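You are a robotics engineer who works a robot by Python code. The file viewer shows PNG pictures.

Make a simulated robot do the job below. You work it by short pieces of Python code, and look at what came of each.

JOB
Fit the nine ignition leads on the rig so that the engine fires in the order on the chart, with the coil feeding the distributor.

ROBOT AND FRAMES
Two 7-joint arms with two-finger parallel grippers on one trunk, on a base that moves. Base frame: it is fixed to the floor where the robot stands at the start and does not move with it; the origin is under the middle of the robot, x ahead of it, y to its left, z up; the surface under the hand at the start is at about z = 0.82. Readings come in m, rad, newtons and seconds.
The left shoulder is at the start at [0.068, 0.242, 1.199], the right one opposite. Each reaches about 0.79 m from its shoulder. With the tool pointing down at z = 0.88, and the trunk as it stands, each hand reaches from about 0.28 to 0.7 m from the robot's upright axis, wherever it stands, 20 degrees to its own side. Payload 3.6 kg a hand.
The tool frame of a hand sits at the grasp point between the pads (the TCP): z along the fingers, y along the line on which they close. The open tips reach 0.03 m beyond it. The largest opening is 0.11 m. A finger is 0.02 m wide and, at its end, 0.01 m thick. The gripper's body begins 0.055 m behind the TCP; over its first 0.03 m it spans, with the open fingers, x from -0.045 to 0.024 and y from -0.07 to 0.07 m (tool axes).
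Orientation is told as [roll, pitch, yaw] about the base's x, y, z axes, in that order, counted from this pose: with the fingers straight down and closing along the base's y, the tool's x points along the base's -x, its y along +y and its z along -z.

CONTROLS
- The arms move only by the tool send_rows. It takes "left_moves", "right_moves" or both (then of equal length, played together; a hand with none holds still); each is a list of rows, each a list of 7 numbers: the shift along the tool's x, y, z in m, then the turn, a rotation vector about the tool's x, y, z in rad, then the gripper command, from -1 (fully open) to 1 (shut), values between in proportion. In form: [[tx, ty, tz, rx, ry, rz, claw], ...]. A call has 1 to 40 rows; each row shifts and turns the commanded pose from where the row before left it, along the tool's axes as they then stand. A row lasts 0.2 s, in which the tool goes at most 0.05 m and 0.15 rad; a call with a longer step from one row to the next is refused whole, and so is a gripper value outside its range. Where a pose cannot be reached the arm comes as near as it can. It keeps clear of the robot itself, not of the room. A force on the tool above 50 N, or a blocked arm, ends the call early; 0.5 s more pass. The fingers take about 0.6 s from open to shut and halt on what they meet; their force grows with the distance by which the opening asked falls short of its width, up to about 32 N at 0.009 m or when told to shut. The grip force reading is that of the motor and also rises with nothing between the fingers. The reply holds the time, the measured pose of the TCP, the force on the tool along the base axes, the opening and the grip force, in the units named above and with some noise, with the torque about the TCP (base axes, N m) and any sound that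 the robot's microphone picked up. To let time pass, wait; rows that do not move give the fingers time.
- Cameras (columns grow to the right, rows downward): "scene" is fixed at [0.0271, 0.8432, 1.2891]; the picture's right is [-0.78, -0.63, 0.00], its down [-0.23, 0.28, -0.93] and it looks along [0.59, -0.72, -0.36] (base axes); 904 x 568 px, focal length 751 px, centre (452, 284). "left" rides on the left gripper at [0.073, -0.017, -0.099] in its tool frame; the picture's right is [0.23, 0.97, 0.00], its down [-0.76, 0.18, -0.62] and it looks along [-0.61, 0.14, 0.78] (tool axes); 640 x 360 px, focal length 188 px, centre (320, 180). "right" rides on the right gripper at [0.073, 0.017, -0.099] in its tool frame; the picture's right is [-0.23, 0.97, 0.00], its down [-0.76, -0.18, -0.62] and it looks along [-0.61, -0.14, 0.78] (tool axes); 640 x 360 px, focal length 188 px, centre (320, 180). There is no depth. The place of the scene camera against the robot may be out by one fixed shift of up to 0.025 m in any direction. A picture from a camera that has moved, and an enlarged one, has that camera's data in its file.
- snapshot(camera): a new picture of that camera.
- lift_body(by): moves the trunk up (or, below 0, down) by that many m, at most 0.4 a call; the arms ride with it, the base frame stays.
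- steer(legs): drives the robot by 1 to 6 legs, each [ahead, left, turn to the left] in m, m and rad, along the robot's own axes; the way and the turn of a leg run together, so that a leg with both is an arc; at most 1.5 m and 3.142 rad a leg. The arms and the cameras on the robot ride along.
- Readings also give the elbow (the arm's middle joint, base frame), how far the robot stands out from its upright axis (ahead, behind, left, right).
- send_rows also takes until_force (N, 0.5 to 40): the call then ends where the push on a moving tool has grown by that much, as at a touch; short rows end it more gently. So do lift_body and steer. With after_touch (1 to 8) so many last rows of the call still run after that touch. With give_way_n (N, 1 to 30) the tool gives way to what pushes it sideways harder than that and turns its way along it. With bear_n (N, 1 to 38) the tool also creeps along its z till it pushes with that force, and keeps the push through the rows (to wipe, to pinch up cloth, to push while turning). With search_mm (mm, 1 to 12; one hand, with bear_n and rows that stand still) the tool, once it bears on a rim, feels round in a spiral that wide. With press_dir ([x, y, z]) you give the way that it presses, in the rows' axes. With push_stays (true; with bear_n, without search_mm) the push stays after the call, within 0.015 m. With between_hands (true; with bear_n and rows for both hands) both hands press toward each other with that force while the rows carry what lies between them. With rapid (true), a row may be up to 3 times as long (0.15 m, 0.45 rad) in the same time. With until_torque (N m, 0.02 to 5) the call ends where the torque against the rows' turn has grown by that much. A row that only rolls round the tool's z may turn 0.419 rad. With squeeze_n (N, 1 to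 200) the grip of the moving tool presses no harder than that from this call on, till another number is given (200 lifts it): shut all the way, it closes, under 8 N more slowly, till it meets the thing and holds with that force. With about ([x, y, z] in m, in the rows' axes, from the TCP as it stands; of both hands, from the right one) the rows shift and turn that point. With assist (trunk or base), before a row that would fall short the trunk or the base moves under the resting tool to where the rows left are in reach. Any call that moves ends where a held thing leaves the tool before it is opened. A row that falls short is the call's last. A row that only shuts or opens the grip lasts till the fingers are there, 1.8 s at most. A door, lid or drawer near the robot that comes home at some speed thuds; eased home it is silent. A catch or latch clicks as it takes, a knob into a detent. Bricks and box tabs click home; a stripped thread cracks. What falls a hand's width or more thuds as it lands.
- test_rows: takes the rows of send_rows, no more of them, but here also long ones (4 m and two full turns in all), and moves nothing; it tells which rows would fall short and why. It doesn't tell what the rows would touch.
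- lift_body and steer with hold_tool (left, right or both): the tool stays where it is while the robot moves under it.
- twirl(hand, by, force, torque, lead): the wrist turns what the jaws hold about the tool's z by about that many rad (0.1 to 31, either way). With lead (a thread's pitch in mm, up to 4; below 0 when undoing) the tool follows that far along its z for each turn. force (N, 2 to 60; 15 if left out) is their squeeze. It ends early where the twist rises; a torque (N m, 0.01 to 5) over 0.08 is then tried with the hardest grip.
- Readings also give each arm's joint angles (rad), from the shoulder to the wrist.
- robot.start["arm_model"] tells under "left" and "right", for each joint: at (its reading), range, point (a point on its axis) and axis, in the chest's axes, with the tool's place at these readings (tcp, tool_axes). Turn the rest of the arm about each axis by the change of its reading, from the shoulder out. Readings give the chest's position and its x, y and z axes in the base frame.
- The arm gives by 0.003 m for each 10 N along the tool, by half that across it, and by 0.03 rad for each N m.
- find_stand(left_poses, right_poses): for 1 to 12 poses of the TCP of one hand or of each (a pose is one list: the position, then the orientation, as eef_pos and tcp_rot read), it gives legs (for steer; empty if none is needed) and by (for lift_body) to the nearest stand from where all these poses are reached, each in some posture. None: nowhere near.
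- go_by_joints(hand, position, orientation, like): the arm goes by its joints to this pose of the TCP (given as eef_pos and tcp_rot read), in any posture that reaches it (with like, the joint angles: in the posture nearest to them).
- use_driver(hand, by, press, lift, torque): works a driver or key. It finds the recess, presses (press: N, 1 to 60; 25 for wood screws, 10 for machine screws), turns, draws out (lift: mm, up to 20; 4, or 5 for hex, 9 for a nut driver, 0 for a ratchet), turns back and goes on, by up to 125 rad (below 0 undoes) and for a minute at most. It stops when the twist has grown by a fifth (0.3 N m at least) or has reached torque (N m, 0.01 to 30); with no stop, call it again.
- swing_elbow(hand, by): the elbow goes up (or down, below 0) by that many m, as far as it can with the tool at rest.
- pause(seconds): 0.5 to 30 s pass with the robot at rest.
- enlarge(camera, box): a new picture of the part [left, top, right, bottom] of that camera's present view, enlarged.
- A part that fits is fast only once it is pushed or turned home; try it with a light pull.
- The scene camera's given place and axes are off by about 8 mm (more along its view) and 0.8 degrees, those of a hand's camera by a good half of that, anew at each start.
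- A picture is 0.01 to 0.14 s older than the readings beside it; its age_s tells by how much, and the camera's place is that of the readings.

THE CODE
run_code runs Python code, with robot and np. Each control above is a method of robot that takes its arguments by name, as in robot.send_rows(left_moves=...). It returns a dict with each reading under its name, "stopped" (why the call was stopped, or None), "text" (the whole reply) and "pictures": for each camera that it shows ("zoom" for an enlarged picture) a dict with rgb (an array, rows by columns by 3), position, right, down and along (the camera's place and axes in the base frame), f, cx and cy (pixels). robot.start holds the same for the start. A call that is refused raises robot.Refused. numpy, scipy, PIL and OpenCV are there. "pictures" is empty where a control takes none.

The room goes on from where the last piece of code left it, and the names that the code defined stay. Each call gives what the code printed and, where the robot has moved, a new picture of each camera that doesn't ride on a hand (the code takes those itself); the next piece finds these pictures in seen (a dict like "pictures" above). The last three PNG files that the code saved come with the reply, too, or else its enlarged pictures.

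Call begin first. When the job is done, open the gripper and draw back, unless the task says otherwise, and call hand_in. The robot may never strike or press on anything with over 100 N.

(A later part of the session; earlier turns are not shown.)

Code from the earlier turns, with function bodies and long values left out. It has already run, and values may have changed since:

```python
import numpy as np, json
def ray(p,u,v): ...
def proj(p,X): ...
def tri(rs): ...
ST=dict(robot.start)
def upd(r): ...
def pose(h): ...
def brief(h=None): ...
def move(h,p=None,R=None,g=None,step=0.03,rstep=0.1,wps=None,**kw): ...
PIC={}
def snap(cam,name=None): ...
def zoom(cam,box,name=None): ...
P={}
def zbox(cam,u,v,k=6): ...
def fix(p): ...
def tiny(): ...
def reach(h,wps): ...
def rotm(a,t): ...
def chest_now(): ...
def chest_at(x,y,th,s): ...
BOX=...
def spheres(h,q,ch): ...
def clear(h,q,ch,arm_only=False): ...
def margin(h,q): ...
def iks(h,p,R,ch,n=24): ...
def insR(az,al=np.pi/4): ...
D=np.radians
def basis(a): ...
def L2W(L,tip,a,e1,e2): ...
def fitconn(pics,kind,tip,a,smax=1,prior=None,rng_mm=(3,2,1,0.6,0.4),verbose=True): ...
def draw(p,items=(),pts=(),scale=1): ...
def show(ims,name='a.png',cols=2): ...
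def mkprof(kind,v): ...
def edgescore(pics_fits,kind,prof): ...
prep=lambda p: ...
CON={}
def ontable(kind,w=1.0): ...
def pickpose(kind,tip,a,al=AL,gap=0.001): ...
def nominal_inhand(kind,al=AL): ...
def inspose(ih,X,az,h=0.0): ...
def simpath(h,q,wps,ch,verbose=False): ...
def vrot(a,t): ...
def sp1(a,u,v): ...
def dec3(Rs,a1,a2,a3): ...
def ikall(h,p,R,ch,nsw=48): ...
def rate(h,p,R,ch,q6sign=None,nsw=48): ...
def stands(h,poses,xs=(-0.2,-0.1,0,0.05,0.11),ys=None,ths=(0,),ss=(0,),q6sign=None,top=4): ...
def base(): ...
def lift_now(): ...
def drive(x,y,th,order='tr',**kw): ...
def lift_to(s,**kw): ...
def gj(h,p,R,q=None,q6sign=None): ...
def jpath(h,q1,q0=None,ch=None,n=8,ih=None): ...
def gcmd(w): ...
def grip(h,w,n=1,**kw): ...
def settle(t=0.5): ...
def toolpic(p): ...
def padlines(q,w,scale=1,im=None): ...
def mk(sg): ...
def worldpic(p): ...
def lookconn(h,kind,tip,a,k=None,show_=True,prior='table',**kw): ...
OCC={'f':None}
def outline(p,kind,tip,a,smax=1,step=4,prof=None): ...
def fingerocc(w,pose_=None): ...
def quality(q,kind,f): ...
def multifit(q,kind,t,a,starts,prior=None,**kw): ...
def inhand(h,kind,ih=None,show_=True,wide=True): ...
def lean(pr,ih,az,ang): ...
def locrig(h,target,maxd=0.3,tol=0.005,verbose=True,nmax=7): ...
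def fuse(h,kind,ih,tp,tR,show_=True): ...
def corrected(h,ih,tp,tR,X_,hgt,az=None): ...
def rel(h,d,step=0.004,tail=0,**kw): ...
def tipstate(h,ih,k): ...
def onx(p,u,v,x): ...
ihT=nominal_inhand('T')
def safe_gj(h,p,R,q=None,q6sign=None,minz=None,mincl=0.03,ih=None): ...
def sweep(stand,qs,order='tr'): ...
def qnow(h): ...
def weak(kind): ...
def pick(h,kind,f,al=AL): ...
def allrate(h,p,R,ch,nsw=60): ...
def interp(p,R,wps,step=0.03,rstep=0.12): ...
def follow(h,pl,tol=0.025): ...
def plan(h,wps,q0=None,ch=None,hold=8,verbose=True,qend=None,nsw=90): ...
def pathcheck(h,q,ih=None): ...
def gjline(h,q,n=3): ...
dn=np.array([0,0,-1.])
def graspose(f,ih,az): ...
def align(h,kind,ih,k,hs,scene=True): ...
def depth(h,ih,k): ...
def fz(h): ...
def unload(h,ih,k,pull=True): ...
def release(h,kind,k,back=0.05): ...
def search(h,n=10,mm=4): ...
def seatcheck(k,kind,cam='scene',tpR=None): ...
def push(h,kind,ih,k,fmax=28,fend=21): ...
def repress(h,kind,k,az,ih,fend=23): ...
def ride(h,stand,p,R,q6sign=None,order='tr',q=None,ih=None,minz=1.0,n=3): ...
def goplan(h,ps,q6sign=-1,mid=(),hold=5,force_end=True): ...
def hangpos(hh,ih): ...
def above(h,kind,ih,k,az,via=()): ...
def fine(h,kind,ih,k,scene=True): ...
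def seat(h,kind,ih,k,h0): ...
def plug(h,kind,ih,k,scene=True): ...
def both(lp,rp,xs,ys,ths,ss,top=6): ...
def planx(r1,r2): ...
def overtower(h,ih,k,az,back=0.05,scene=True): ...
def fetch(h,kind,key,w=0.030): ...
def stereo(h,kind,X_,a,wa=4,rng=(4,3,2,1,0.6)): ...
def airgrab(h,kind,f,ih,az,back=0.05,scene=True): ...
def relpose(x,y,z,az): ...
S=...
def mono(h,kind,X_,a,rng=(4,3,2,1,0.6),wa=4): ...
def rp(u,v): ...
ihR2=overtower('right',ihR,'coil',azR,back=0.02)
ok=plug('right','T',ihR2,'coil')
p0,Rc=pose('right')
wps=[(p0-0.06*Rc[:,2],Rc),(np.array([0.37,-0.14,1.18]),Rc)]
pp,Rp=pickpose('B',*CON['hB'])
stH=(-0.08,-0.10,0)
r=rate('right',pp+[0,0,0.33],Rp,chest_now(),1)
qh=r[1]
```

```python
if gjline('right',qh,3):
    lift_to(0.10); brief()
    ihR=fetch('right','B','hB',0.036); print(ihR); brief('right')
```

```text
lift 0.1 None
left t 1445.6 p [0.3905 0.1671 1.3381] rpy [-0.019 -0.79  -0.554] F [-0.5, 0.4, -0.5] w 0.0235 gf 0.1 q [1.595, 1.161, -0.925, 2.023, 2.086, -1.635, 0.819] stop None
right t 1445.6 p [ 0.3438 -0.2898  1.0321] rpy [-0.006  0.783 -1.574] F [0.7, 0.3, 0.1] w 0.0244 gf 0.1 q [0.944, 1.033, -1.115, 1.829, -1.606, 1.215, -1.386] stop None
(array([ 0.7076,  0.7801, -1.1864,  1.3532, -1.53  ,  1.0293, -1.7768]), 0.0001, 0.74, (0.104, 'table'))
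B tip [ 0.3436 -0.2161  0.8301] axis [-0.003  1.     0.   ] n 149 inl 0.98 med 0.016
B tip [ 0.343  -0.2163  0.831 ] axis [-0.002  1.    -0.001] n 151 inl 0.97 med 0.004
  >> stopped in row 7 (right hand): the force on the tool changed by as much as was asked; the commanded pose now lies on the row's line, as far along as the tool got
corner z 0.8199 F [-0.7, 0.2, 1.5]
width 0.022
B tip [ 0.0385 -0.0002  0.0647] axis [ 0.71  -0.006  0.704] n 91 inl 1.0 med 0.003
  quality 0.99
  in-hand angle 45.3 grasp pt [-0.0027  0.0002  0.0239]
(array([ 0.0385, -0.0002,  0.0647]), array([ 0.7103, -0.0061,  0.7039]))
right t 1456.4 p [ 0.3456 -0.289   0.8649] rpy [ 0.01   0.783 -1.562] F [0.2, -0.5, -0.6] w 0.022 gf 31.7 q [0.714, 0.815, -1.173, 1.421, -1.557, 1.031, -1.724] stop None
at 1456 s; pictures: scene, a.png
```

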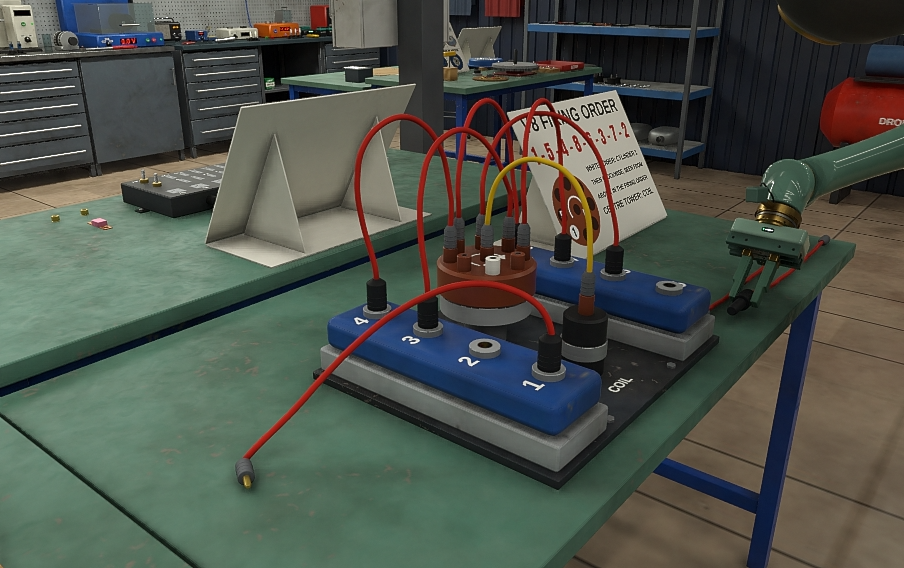

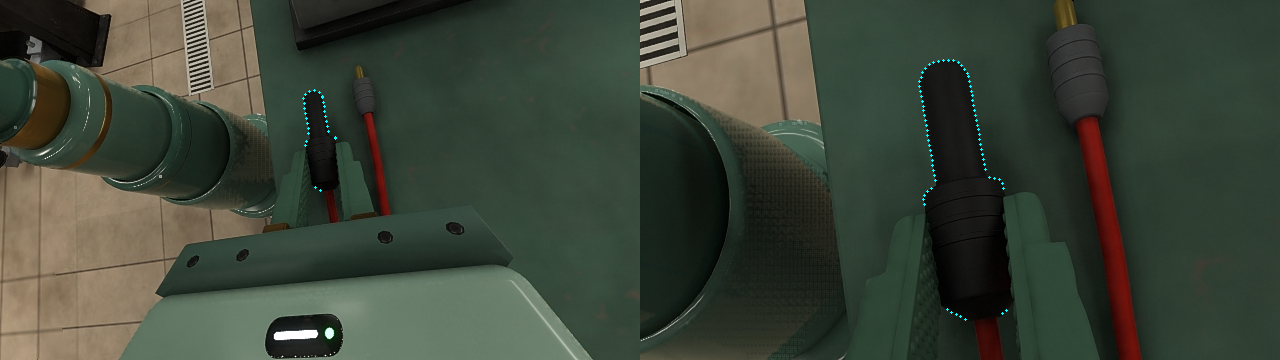

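```python
p0,Rc=pose('right')
move('right',p0+[0.0,-0.03,0.20],Rc,step=0.015)
lift_to(0.30)
p0,Rc=pose('right'); wps=[(p0+[0.03,0,0.17],Rc)]
if reach('right',wps): move('right',wps=wps,step=0.015)
settle(1); brief()
st5=(-0.05,0.0,0)
for azh,azl,ang in[(60,140,45),(50,130,45),(45,120,50),(70,110,35)]:
    ps=lean(inspose(ihR,[0.45,-0.13,1.42],D(azh)),ihR,D(azl),D(ang)); r=rate('right',*ps,chest_at(-0.05,0,0,0.10),-1); print(azh,azl,ang,ps[0].round(3),ps[1][:,2].round(2),r)
for azl in(-22,):
  for azr in(50,65,85):
    print(azl,azr); both([inspose(ihT,P['t5'],D(azl),-0.015)],[inspose(ihR,P['w5'],D(azr),-0.04),inspose(ihR,P['w5'],D(azr),0.06)],xs=(-0.1,-0.05,0),ys=(-0.1,0,0.1),ths=(-15,0,15),ss=(0.1,),top=3)
tiny()
```

```text
lift 0.3 None
left t 1467.6 p [0.3912 0.1695 1.535 ] rpy [-0.018 -0.793 -0.555] F [0.5, -0.2, 0.6] w 0.0235 gf 0.2 q [1.527, 1.107, -0.925, 1.946, 2.059, -1.644, 0.784] stop None
right t 1467.6 p [ 0.3764 -0.3191  1.4322] rpy [ 0.011  0.784 -1.562] F [-0.5, -1.3, -0.8] w 0.022 gf 32.3 q [1.312, 0.965, -0.977, 1.641, -1.625, 1.756, -1.424] stop None
60 140 45 [ 0.401 -0.113  1.474] [ 0.76  0.27 -0.59] (1.03, array([ 2.1201,  0.6484, -1.1323,  1.9121,  2.0307, -1.9232,  0.5545]), 0.83, 0.387, array([ 0.2237, -0.409 ,  1.4342]))
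50 130 45 [ 0.404 -0.104  1.474] [ 0.8   0.14 -0.59] (0.89, array([ 2.1387,  0.5523, -1.1537,  1.885 ,  2.0435, -2.1212,  0.8254]), 0.74, 0.375, array([ 0.2345, -0.3826,  1.4451]))
45 120 50 [ 0.408 -0.094  1.471] [ 0.8  -0.02 -0.6 ] (0.75, array([ 2.255 ,  0.4656, -1.3126,  1.8231,  2.0973, -2.2028,  0.9311]), 0.66, 0.378, array([ 0.2283, -0.3565,  1.4752]))
70 110 35 [ 0.429 -0.106  1.488] [ 0.41  0.2  -0.89] (0.46, array([ 2.2375,  0.401 , -1.2513,  1.2995,  2.5815, -2.2942,  0.4833]), 0.28, 0.37, array([ 0.2358, -0.3379,  1.4762]))
-22 50
(0.82, (-0.1, 0, -15, 0.1), [(0.82, 0.71, 0.083), (1.02, 0.79, 0.2), (1.04, 0.87, 0.235)])
(0.81, (-0.1, 0.1, -15, 0.1), [(0.81, 0.71, 0.082), (1.04, 0.91, 0.187), (1.05, 0.99, 0.237)])
(0.77, (-0.1, 0, 0, 0.1), [(0.77, 0.63, 0.078), (1.05, 0.98, 0.192), (0.98, 0.75, 0.228)])
-22 65
(0.82, (-0.1, 0, -15, 0.1), [(0.82, 0.71, 0.083), (1.0, 0.77, 0.196), (1.03, 0.84, 0.224)])
(0.82, (-0.05, 0, 0, 0.1), [(0.82, 0.67, 0.084), (1.04, 0.93, 0.191), (0.86, 0.65, 0.22)])
(0.81, (-0.1, 0.1, -15, 0.1), [(0.81, 0.71, 0.082), (1.04, 0.93, 0.189), (1.04, 0.93, 0.219)])
-22 85
(0.82, (-0.1, 0, -15, 0.1), [(0.82, 0.71, 0.083), (0.85, 0.64, 0.183), (0.92, 0.7, 0.195)])
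(0.82, (-0.05, 0, 0, 0.1), [(0.82, 0.67, 0.084), (1.05, 1.01, 0.196), (1.05, 0.96, 0.197)])
(0.81, (-0.1, 0.1, -15, 0.1), [(0.81, 0.71, 0.082), (0.92, 0.7, 0.164), (0.93, 0.71, 0.183)])
at 1468 s; pictures: scene, z.png
```

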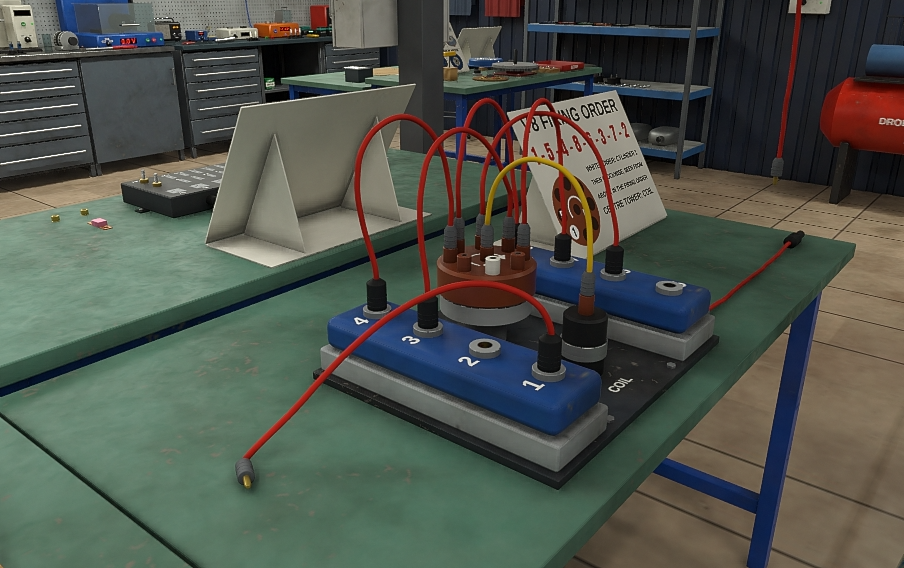

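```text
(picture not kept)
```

```python
ch5h=chest_at(st5[0],st5[1],0,0.30)
for azh,azl,ang in[(60,130,50),(55,120,50),(55,125,45)]:
    ps=lean(inspose(ihR,[0.48,-0.12,1.63],D(azh)),ihR,D(azl),D(ang)); r=rate('right',*ps,ch5h,-1); print(azh,azl,ang,ps[0].round(3),ps[1][:,2].round(2),r)
qh2=r[1]; jpath('right',qh2,ih=ihR); print(pathcheck('right',qh2,ihR))
tiny()
```

```text
60 130 50 [ 0.433 -0.092  1.682] [ 0.75  0.14 -0.64] (1.03, array([ 2.0893,  0.4604, -1.2154,  1.6335,  1.9979, -2.0256,  0.4493]), 0.84, 0.511, array([ 0.2251, -0.3557,  1.6525]))
55 120 50 [ 0.44  -0.085  1.683] [ 0.73  0.02 -0.69] (0.99, array([ 2.2019,  0.3829, -1.3678,  1.5138,  2.0828, -2.0508,  0.5231]), 0.77, 0.522, array([ 0.2158, -0.3317,  1.681 ]))
55 125 45 [ 0.439 -0.092  1.686] [ 0.73  0.12 -0.67] (1.03, array([ 2.1066,  0.4288, -1.2253,  1.558 ,  2.0425, -2.0607,  0.5475]), 0.8, 0.512, array([ 0.2256, -0.3464,  1.6583]))
   [ 0.376 -0.319  1.432] z [ 0.    0.71 -0.71] (0.386, 'A7') tip [ 0.376 -0.246  1.414] [-0.01  1.    0.  ]
   [ 0.397 -0.247  1.536] z [ 0.1   0.94 -0.33] (0.39, 'A7') tip [ 0.404 -0.173  1.55 ] [0.08 0.9  0.43]
   [ 0.413 -0.21   1.652] z [0.19 0.98 0.1 ] (0.431, 'A7') tip [ 0.431 -0.152  1.696] [0.25 0.59 0.77]
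   [ 0.436 -0.208  1.748] z [0.35 0.83 0.43] (0.478, 'A7') tip [ 0.474 -0.175  1.804] [0.52 0.2  0.83]
   [ 0.47  -0.217  1.798] z [0.59 0.62 0.51] (0.506, 'A7') tip [ 0.529 -0.207  1.843] [ 0.8  -0.11  0.58]
   [ 0.497 -0.217  1.797] z [0.82 0.46 0.34] (0.528, 'A7') tip [ 0.571 -0.219  1.812] [ 0.95 -0.27  0.13]
   [ 0.497 -0.204  1.76 ] z [ 0.93  0.37 -0.01] (0.51, 'A7') tip [ 0.57  -0.212  1.742] [ 0.88 -0.33 -0.33]
   [ 0.462 -0.19   1.715] z [ 0.88  0.27 -0.39] (0.504, 'A7') tip [ 0.521 -0.206  1.67 ] [ 0.65 -0.42 -0.63]
   [ 0.406 -0.189  1.686] z [ 0.73  0.12 -0.67] (0.526, 'A7') tip [ 0.448 -0.218  1.63 ] [ 0.41 -0.58 -0.71]
(1.414, (0.382, 'A7'), 0.259)
at 1468 s; pictures: z.png
```

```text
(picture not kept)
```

```python
ok=ride('right',st5,None,None,order='tr',q=qh2,ih=ihR,n=6)
if ok:
    settle(3); a=draw(snap('scene'))
    lift_to(0.12); settle(5); brief()
    print(hangpos('right',ihR))
    show([draw(snap('right')),draw(snap('left'))])
```

```text
sweep {'right': (0.505, 'A7'), 'left': (0.247, 'scam')} path (1.414, (0.382, 'A7'), 0.259)
base [-0.051   0.0004  0.002 ] None
lift 0.12 None
left t 1492.7 p [0.4168 0.2686 1.3428] rpy [-0.018 -0.79  -0.552] F [-0.2, 0.7, 0.4] w 0.0235 gf 0.0 q [1.487, 1.155, -0.862, 2.039, 2.039, -1.623, 0.808] stop None
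right t 1492.7 p [ 0.4319 -0.0899  1.5101] rpy [-0.781 -0.34   1.403] F [-0.4, 0.6, -1.4] w 0.022 gf 32.7 q [2.325, 0.485, -1.435, 1.621, 2.11, -1.876, 0.515] stop None
[ 0.4734 -0.1183  1.454 ]
at 1493 s; pictures: scene, a.png
```

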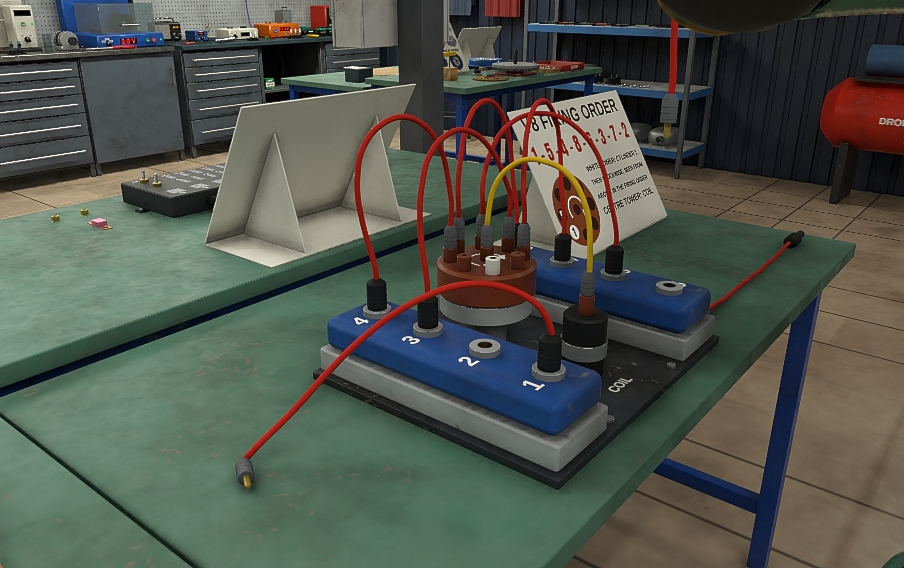

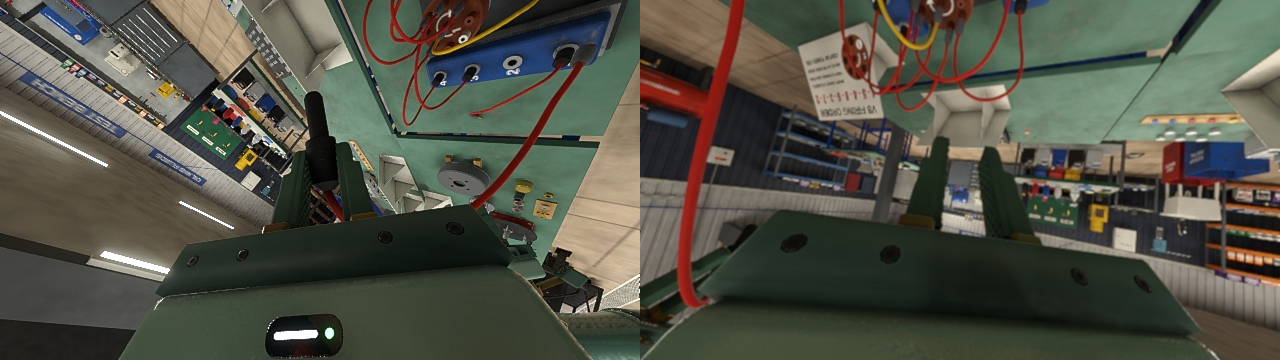

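```python
ps_=fix(snap('scene')); pr_=worldpic(snap('right'))
X,e=tri([ray(ps_,669,110),ray(pr_,584,54)]); print(X,e)
tgt=np.array([0.40,0.11,1.165]); d=tgt-X; print(d)
azg=D(-45)
r=rate('left',*graspose((tgt-[0,0,0.028],dn),ihT,azg),chest_now(),-1); print(r)
grip('left',0.056)
u=np.array([np.cos(azg),np.sin(azg),0]); pg,Rg=graspose((tgt-[0,0,0.028],dn),ihT,azg)
print(simpath('left',qnow('left'),[(pg-0.09*u+[0,0,0.01],Rg),(pg,Rg)],chest_now(),verbose=True))
if np.linalg.norm(d)<0.1:
    rel('right',d,step=0.004)
    if reach('left',[(pg-0.09*u+[0,0,0.01],Rg)]): move('left',pg-0.09*u+[0,0,0.01],Rg,step=0.02)
settle(25)
ps_=fix(snap('scene')); pl_=worldpic(snap('left'))
show([draw(ps_),draw(pl_,scale=1.5)]); brief()
```

```text
[0.353  0.0692 1.1721] [0.001, 0.001]
[ 0.047   0.0408 -0.0071]
(0.54, array([ 2.0735,  0.9099, -2.1145,  2.2764,  1.2532, -0.7299,  1.0582]), 0.36, 0.256, array([0.1826, 0.4746, 1.4009]))
    [ 1.07  1.27 -0.95  2.51  1.55 -1.2   0.79] 0.0 0.01 (0.175, 'scam')
    [ 1.14  0.91 -1.04  2.28  1.46 -1.37  0.89] 0.0 0.01 (0.175, 'scam')
(array([ 1.1423,  0.9144, -1.0414,  2.2764,  1.4581, -1.3676,  0.8908]), 0.0, 0.01, (0.175, 'scam'))
left t 1524.8 p [0.3222 0.1886 1.1914] rpy [-0.001 -0.789 -0.782] F [0.3, -0.8, 0.5] w 0.0555 gf 0.1 q [1.058, 1.283, -0.941, 2.51, 1.552, -1.194, 0.784] stop None
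right t 1524.8 p [ 0.4798 -0.0494  1.5048] rpy [-0.782 -0.341  1.403] F [0.2, -0.3, -0.3] w 0.022 gf 32.0 q [2.253, 0.319, -1.433, 1.396, 1.998, -1.82, 0.424] stop None
at 1525 s; pictures: scene, a.png
```

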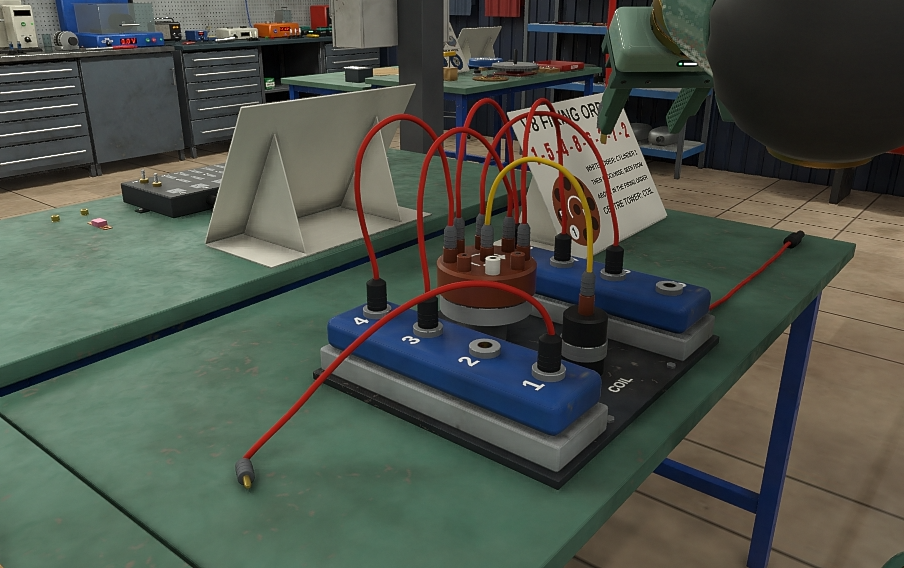

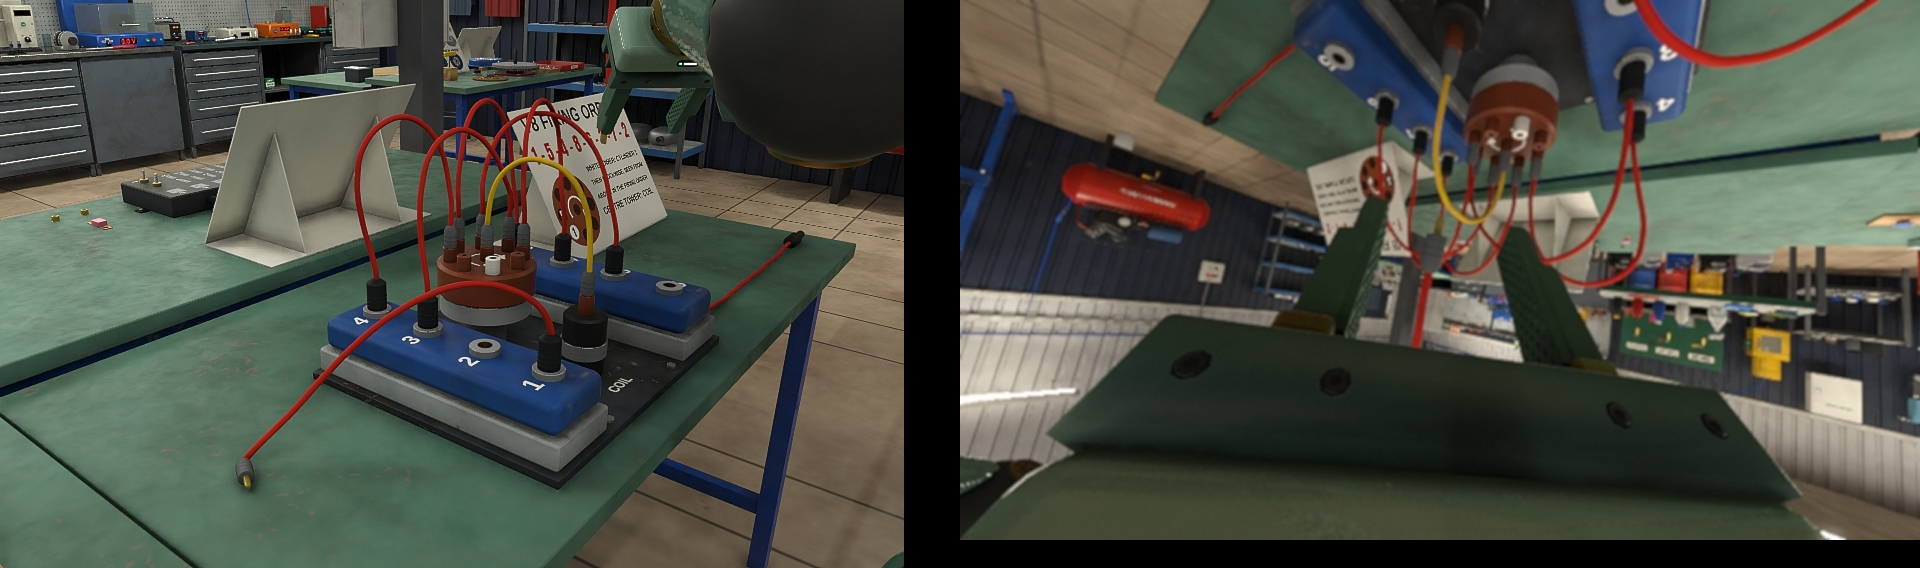

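```python
def duo(h,kind,X_,a,wa=2,rng=(4,3,2,1,0.6)):
    o='right' if h=='left' else 'left'; qs=[]
    c=np.array(X_)-(0.022 if kind=='T' else 0.04)*np.array(a)
    for hh in(h,o):
        p=worldpic(snap(hh)); dist_=np.linalg.norm(c-p['position'])
        k=float(np.clip(360/(p['f']*(0.075 if kind=='T' else 0.12)/dist_),1,6))
        qs.append(worldpic(zoom(hh,zbox(hh,*proj(p,c),k))))
    OCC['f']=fingerocc(ST[h+'_width'],pose(h))
    try:
        f=fitconn(qs,kind,X_,a,prior=lambda t,a_: (a_-a)*wa,rng_mm=rng); print('  quality',[round(quality(q,kind,f),2) for q in qs])
    finally: OCC['f']=None
    sc=fix(zoom('scene',zbox('scene',*proj(S,c))))
    show([draw(q,[(kind,*f)]) for q in qs]+[draw(sc,[(kind,*f)])[54:514,302:602]],cols=3)
    return f
X1,e=tri([ray(ps_,603,141),ray(pl_,*rp(1441,216))]); print(X1,e)
f=duo('left','T',np.array([0.402,0.113,1.136]),np.array([-0.03,0.06,-0.997]),rng=(6,4,3,2,1,0.6))
```

```text
[0.4037 0.116  1.1377] [0.0022, 0.0022]
T tip [0.4035 0.1157 1.1366] axis [-0.029  0.082 -0.996] n 187 inl 0.72 med 0.124
  quality [0.85, 0.37]
at 1525 s; pictures: a.png
```

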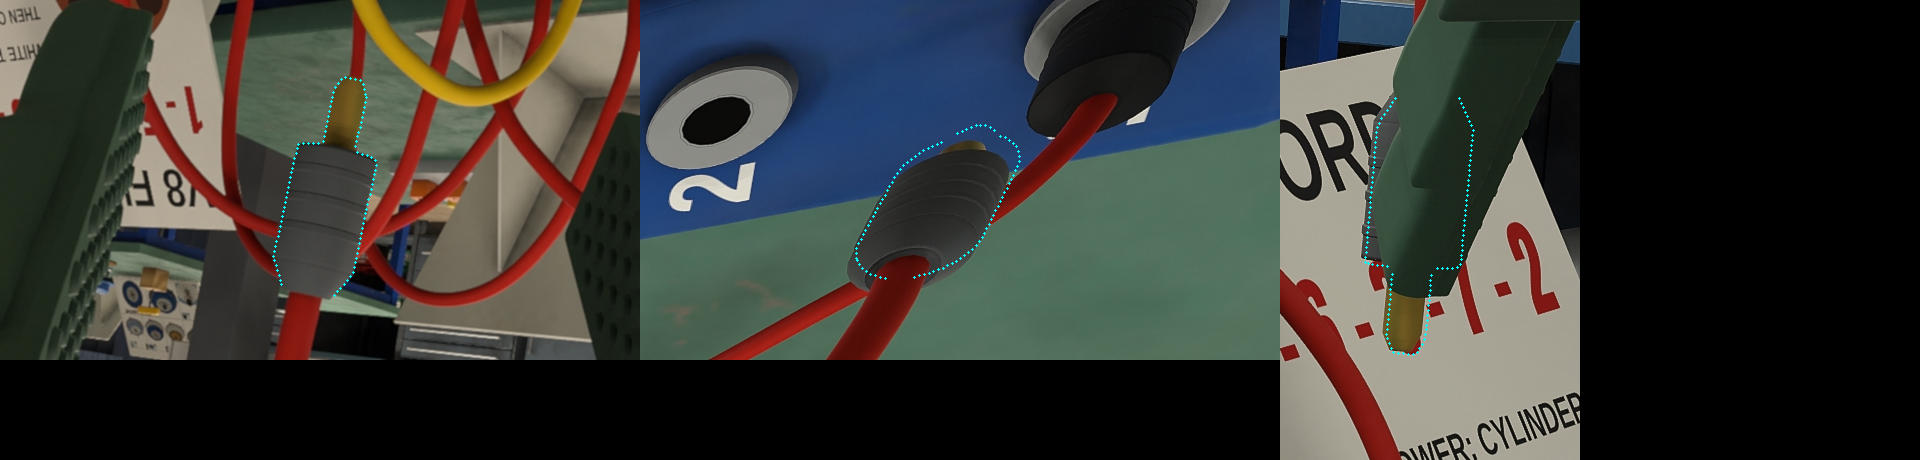

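```python
f0=f; pg,Rg=graspose(f0,ihT,azg); u=np.array([np.cos(azg),np.sin(azg),0])
move('left',pg-0.04*u,Rg,step=0.012); settle(2)
f1=mono('left','T',*f0,rng=(3,2,1,0.6),wa=3)
print('along u',(f1[0]-f0[0])@u)
move('left',pg-0.02*u,Rg,step=0.012); settle(1)
f2=mono('left','T',*f1,rng=(3,2,1,0.6),wa=3); print('along u',(f2[0]-f0[0])@u)
```

```text
T tip [0.3977 0.1267 1.1432] axis [ 0.148  0.175 -0.973] n 92 inl 0.43 med 0.253
  quality 0.55
along u -0.011880906298281996
T tip [0.3947 0.126  1.1424] axis [ 0.061  0.172 -0.983] n 95 inl 0.55 med 0.182
  quality 0.64
along u -0.01345682108086871
at 1530 s; pictures: scene, a.png
```

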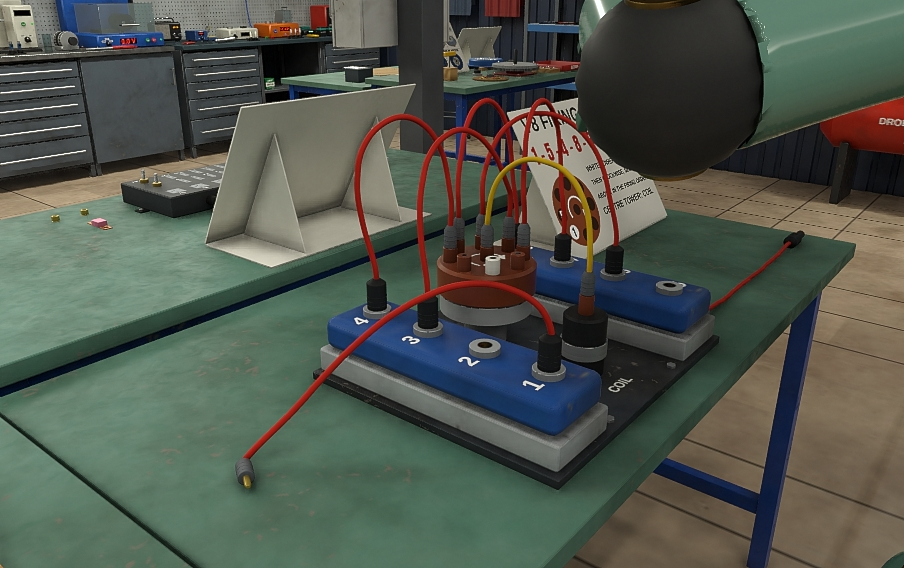

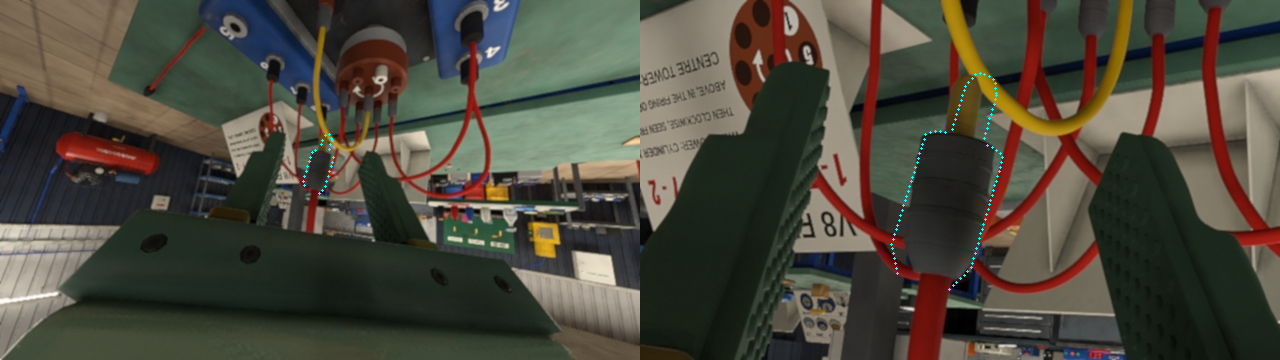

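```python
q=PIC['last']
OCC['f']=fingerocc(ST['left_width'],pose('left'))
try:
    res=[]
    for du in(-0.006,-0.003,0,0.003,0.006):
      for dl in(-0.002,0,0.002):
        d_=(f0[0]-q['position']); d_/=np.linalg.norm(d_)
        g=fitconn([q],'T',f0[0]+du*d_+dl*q['right'],f0[1],prior=lambda t,a_:(a_-f0[1])*5,rng_mm=(1.2,0.8,0.5),verbose=False); res.append((quality(q,'T',g),du,dl,g))
    res.sort(key=lambda t:-t[0])
    for r in res[:6]: print(round(r[0],2),r[1],r[2],r[3][0].round(4),r[3][1].round(3),round((r[3][0]-f0[0])@u,4))
    show([draw(q,[('T',*f0)]),draw(q,[('T',*res[0][3])])])
finally: OCC['f']=None
```

```text
0.94 0.003 -0.002 [0.4011 0.1169 1.1378] [-0.032  0.082 -0.996] -0.0025
0.93 0 -0.002 [0.401  0.1169 1.1378] [-0.034  0.082 -0.996] -0.0026
0.93 0.006 -0.002 [0.4021 0.1161 1.1373] [-0.028  0.083 -0.996] -0.0012
0.93 -0.003 -0.002 [0.4008 0.1171 1.1379] [-0.032  0.082 -0.996] -0.0028
0.93 -0.003 0 [0.4008 0.1171 1.1379] [-0.031  0.082 -0.996] -0.0029
0.93 0 0 [0.4009 0.117  1.1379] [-0.032  0.081 -0.996] -0.0027
at 1530 s; pictures: a.png
```

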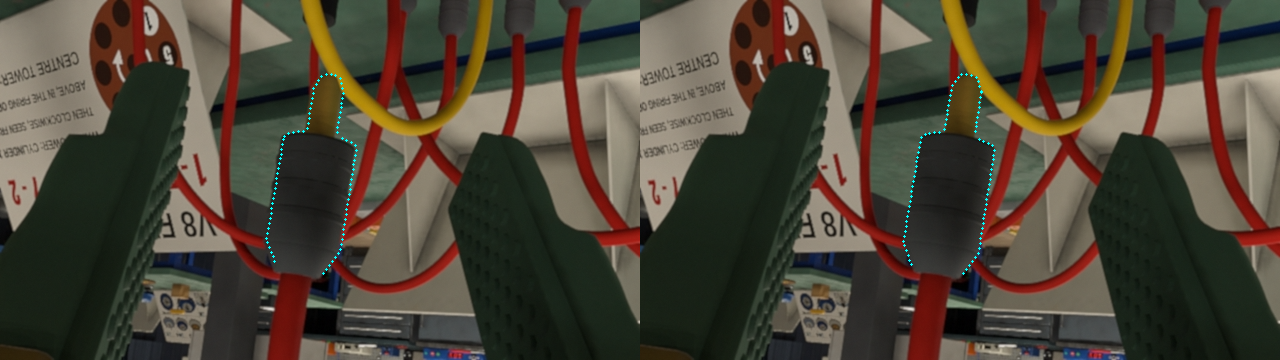

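```python
g=res[0][3]; fg=(g[0]+0.0018*d_,g[1])
pg,Rg=graspose(fg,ihT,azg); move('left',pg,Rg,step=0.008); settle()
grip('left',0.025); grip('left',0.0); settle(); print('width',ST['left_width'])
ihL=inhand('left','T',ihT); print(ihL); brief()
```

```text
width 0.0149
T tip [0.0178 0.0006 0.0468] axis [0.642 0.032 0.766] n 66 inl 0.88 med 0.017
  quality 0.96
  in-hand angle 39.9 grasp pt [-0.0027 -0.0004  0.0223]
(array([0.0178, 0.0006, 0.0468]), array([0.6416, 0.0324, 0.7663]))
left t 1533.1 p [0.3899 0.1261 1.1835] rpy [ 0.048 -0.699 -0.813] F [0.3, -0.8, -0.5] w 0.0149 gf 31.9 q [1.213, 0.874, -1.073, 2.248, 1.546, -1.503, 0.935] stop None
right t 1533.1 p [ 0.4799 -0.0495  1.5046] rpy [-0.782 -0.341  1.403] F [0.2, -0.1, -0.6] w 0.022 gf 31.8 q [2.253, 0.319, -1.433, 1.396, 1.998, -1.82, 0.424] stop None
at 1533 s; pictures: scene, a.png
```

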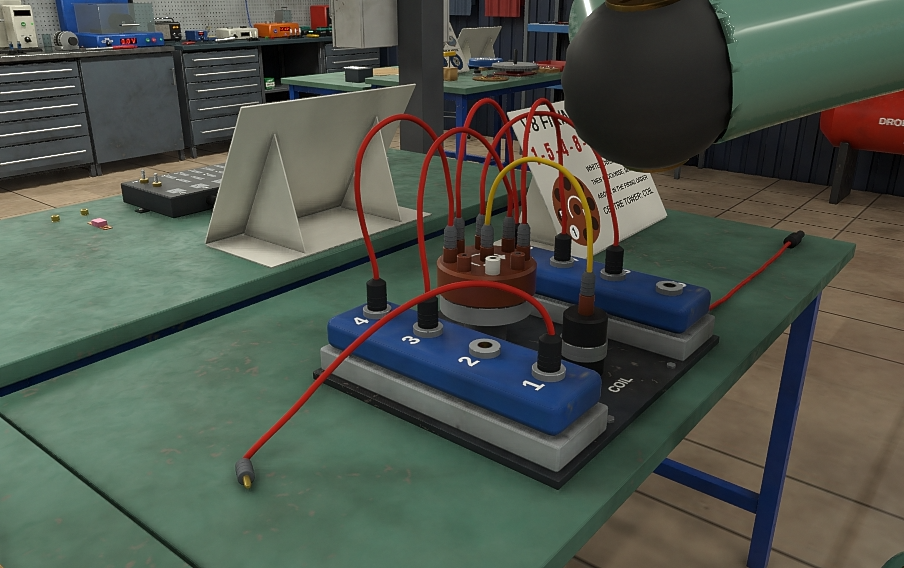

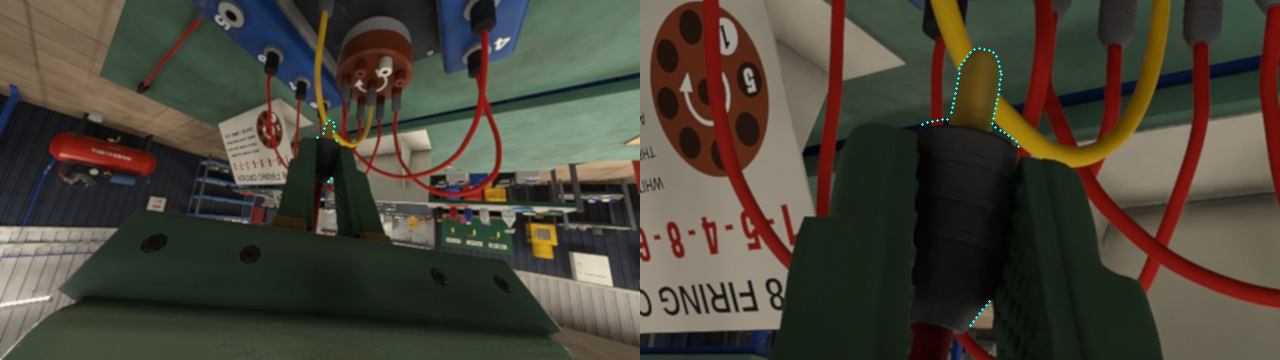

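```python
azR,azL=D(68),D(-22)
wa=[inspose(ihR,[0.41,-0.09,1.30],azR),inspose(ihR,[0.39,-0.09,1.11],azR)]
wb=[inspose(ihL,[0.44,0.135,1.12],azL),inspose(ihL,[0.48,0.135,1.05],azL)]
print(simpath('right',qnow('right'),wa+[inspose(ihR,P['w5'],azR,-0.04)],chest_now(),verbose=True))
print(simpath('left',qnow('left'),wb+[inspose(ihL,P['t5'],azL,-0.016)],chest_now(),verbose=True))
if reach('right',wa):
    move('right',wps=wa,step=0.015,rstep=0.06); settle()
    if reach('left',wb):
        move('left',wps=wb,step=0.012,rstep=0.06); settle()
        print(above('right','B',ihR,'w5',azR))
        ihR=inhand('right','B',ihR,show_=False); ims=[draw(snap('right')),draw(PIC['ih'],[('B',*ihR)])]
        (tp,tR),ks=locrig('right','w5'); print('tip-hole',((tp+tR@ihR[0]-P['w5'])*1000).round(1)); fuse('right','B',ihR,tp,tR)
        show(ims+[PIC['fuse'],PIC['hole']])
brief()
```

```text
[ 1.79  0.82 -1.18  1.84  2.33 -1.47  0.35] 0.0 0.53 (0.319, 'A6b')
    [ 1.34  0.95 -1.25  2.11  1.83 -1.1   0.22] 0.0 0.4 (0.178, 'A6b')
    [ 0.87  0.81 -1.36  1.77  1.44 -0.67 -0.2 ] 0.0 0.4 (0.122, 'A6b')
(array([ 0.8655,  0.8063, -1.3641,  1.7743,  1.4352, -0.6652, -0.2008]), 0.0, 0.4, (0.122, 'A6b'))
    [ 1.22  0.81 -1.14  2.17  1.38 -1.63  1.38] 0.0 0.28 (0.196, 'AY')
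    [ 1.08  0.75 -1.16  1.97  1.17 -1.42  1.2 ] 0.0 0.28 (0.127, 'AY')
    [ 1.05  0.45 -1.19  1.3   1.05 -1.03  0.77] 0.0 0.28 (0.032, 'A3')
(array([ 1.0469,  0.4547, -1.1855,  1.304 ,  1.0486, -1.0301,  0.7664]), 0.0, 0.28, (0.032, 'A3'))
True
B tip [0.0378 0.0003 0.0652] axis [0.693 0.001 0.721] n 90 inl 0.78 med 0.133
  quality 0.89
  in-hand angle 43.9 grasp pt [-0.0023  0.0003  0.0234]
    w5 score 0.72 r 1.012 res 0.007 off [0.0002 0.0021 0.    ] True
  locrig ['w5'] d [ 0.3 -1.  -0.9 -0.4 -0.1 -0.1] maxres 0.0
tip-hole [ 0.5  0.8 26. ]
  fuse: slide -0.28 mm, left over [0.05 0.06] J [-0.77  0.59] quality 0.62
left t 1546.7 p [0.4656 0.1451 1.0969] rpy [-0.039 -0.7   -0.366] F [-0.7, 1.1, -0.2] w 0.0142 gf 31.6 q [1.077, 0.759, -1.154, 1.99, 1.171, -1.426, 1.194] stop None
right t 1546.7 p [ 0.3855 -0.1024  1.0144] rpy [ 0.001 -0.794  1.182] F [0.3, 0.3, -0.9] w 0.022 gf 31.6 q [1.031, 0.883, -1.408, 1.941, 1.454, -0.747, -0.009] stop None
at 1547 s; pictures: scene, a.png
```

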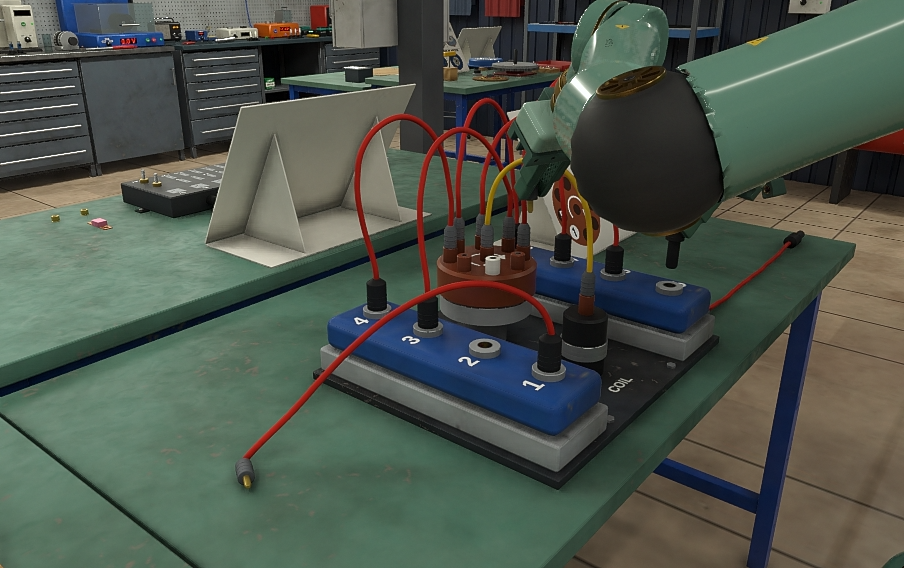

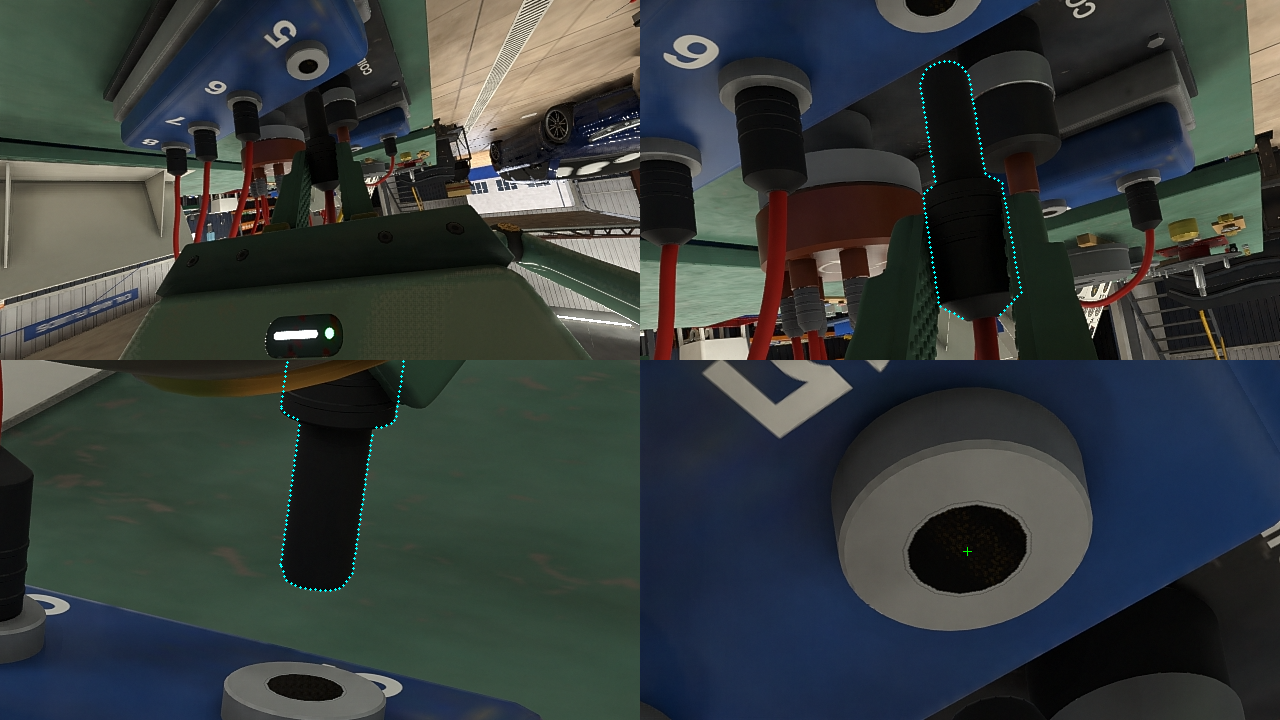

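```python
ok=plug('right','B',ihR,'w5'); print(ok); brief()
if ok: show([seatcheck('w5','B'),draw(snap('right')),draw(snap('left'))],cols=3)
```

```text
w5 score 0.72 r 1.011 res 0.007 off [0.0002 0.0021 0.    ] True
  locrig ['w5'] d [ 0.3 -1.  -0.9 -0.4 -0.1 -0.1] maxres 0.0
tip-hole [ 0.5  0.8 26. ] axis [ 0.009  0.027 -1.   ]
  fuse: slide -0.29 mm, left over [0.05 0.06] J [-0.77  0.59] quality 0.62
    w5 score 0.72 r 1.015 res 0.008 off [0.0006 0.0009 0.    ] True
  locrig ['w5'] d [-0.3 -0.3 -0.5 -0.1  0.1  0. ] maxres 0.0
tip-hole [ 1.9  0.1 14.4] axis [-0.003  0.    -1.   ]
    w5 score 0.53 r 1.0 res 0.046 off [ 0.0005 -0.0004  0.    ] True
  locrig ['w5'] d [-0.5  0.3  0.   0.1  0.2  0. ] maxres 0.0
final tip-hole [-0.9  0.2  9.6] [-0.003  0.001 -1.   ]
tip-hole [-0.3 -1.  -6.7] F [2.4, 0.7, 0.7] T [0.13, -0.18, -0.04] w 0.022
   d 14.0 F [1.2, 4.2, 2.8]
   d 22.9 F [1.9, 2.8, 4.0]
   d 24.0 F [1.2, 0.8, 12.6]
   d 35.5 F [3.2, 1.2, 9.1]
  >> heard: snap
   d 38.6 F [1.6, 1.0, 10.3]
   d 37.8 F [2.9, 1.5, 12.1]
   d 37.9 F [0.7, 1.8, 21.0]
   d 37.9 F [1.2, 1.8, 22.6]
snap True
tip-hole [ -0.4   0.3 -37.9] F [3.5, 3.8, -3.4] T [0.2, -0.19, -0.06] w 0.022
True
left t 1576.6 p [0.4642 0.144  1.0968] rpy [-0.037 -0.7   -0.364] F [0.4, 0.7, 0.0] w 0.0142 gf 32.4 q [1.077, 0.759, -1.154, 1.99, 1.171, -1.426, 1.194] stop None
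right t 1576.6 p [ 0.3696 -0.1356  0.9851] rpy [ 0.006 -0.767  1.178] F [0.1, 0.9, -0.8] w 0.0399 gf 0.1 q [0.963, 0.958, -1.419, 1.941, 1.466, -0.693, -0.119] stop None
w5 scene gap mm -0.13 quality 0.99
at 1579 s; pictures: scene, a.png
```

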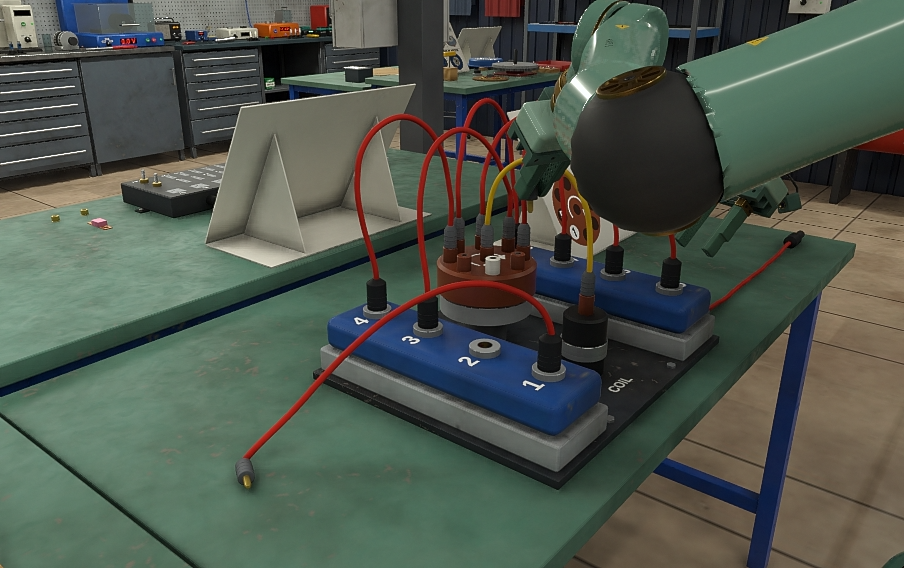

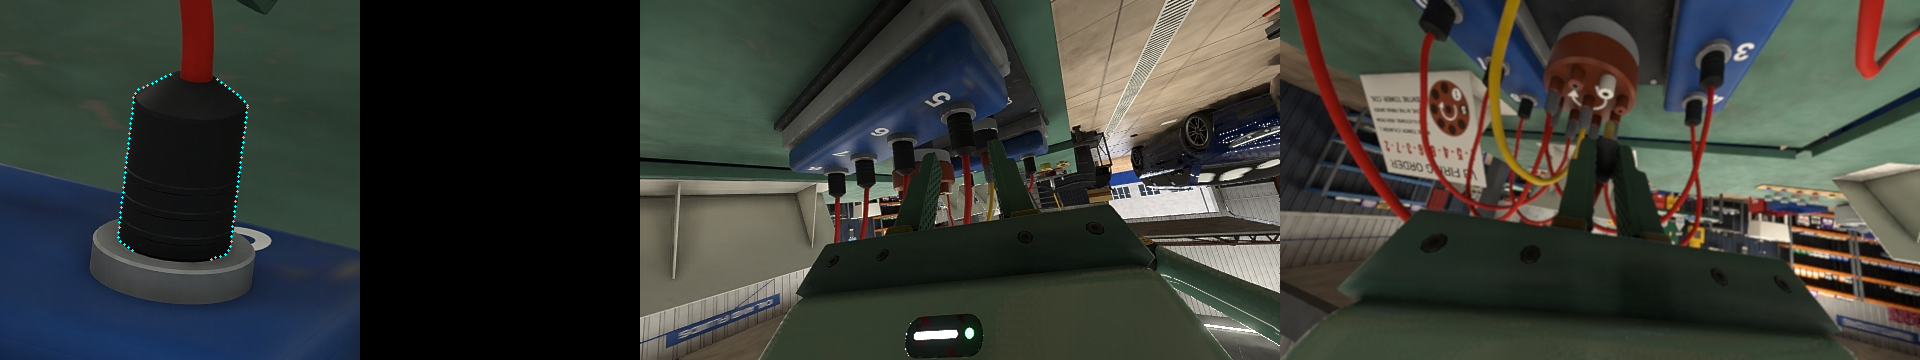

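```python
p0,Rc=pose('right'); wps=[(p0-0.07*Rc[:,2],Rc),(np.array([0.36,-0.22,1.15]),Rc)]
if reach('right',wps): move('right',wps=wps,step=0.02)
r=upd(robot.swing_elbow(hand='left',by=0.12)); brief('left'); settle()
ihL=inhand('left','T',ihT,show_=False); print(ihL)
ihL2=overtower('left',ihL,'t5',azL,back=0.05); brief(); print(clear('left',qnow('left'),chest_now(),True))
```

```text
left t 1587.2 p [0.465  0.1433 1.0982] rpy [-0.044 -0.698 -0.358] F [0.1, 1.3, 1.0] w 0.0142 gf 31.6 q [1.682, 0.78, -1.897, 1.99, 1.122, -1.014, 1.426] stop None
T tip [0.018  0.0004 0.0466] axis [0.697 0.02  0.717] n 66 inl 0.94 med 0.028
  quality 1.0
  in-hand angle 44.2 grasp pt [-0.0043 -0.0003  0.0236]
(array([0.018 , 0.0004, 0.0466]), array([0.6967, 0.0201, 0.717 ]))
(array([ 1.3992,  0.5117, -1.8211,  1.3734,  0.9466, -0.6753,  1.1618]), 0.0001, 0.66, (0.042, 'AY'))
T tip [0.0183 0.0002 0.0457] axis [0.693 0.024 0.721] n 66 inl 1.0 med 0.022
  quality 0.99
  in-hand angle 43.9 grasp pt [-0.0039 -0.0005  0.0227]
    t5 score 0.43 r 0.997 res 0.012 off [-0.0006 -0.0001  0.    ] True
  locrig ['t5', 't1', 't2'] d [ 1.3 -0.  -0.4 -0.2  0.3 -0.1] maxres 0.1
tip-hole [ 0.1  0.4 22.5]
  fuse: slide 0.62 mm, left over [0.04 0.12] J [-0.56  0.18] quality 0.56
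left t 1594.1 p [0.5708 0.1282 1.0383] rpy [-0.024 -0.769 -0.365] F [-0.1, -0.1, 0.2] w 0.0142 gf 31.6 q [1.52, 0.532, -1.894, 1.447, 1.028, -0.7, 1.192] stop None
right t 1594.1 p [ 0.3622 -0.218   1.1504] rpy [ 0.006 -0.767  1.177] F [1.1, 0.2, 0.0] w 0.0399 gf 0.0 q [1.227, 1.292, -1.237, 2.14, 2.046, -1.025, -0.188] stop None
(0.046, 'A3')
at 1594 s; pictures: scene, a.png
```

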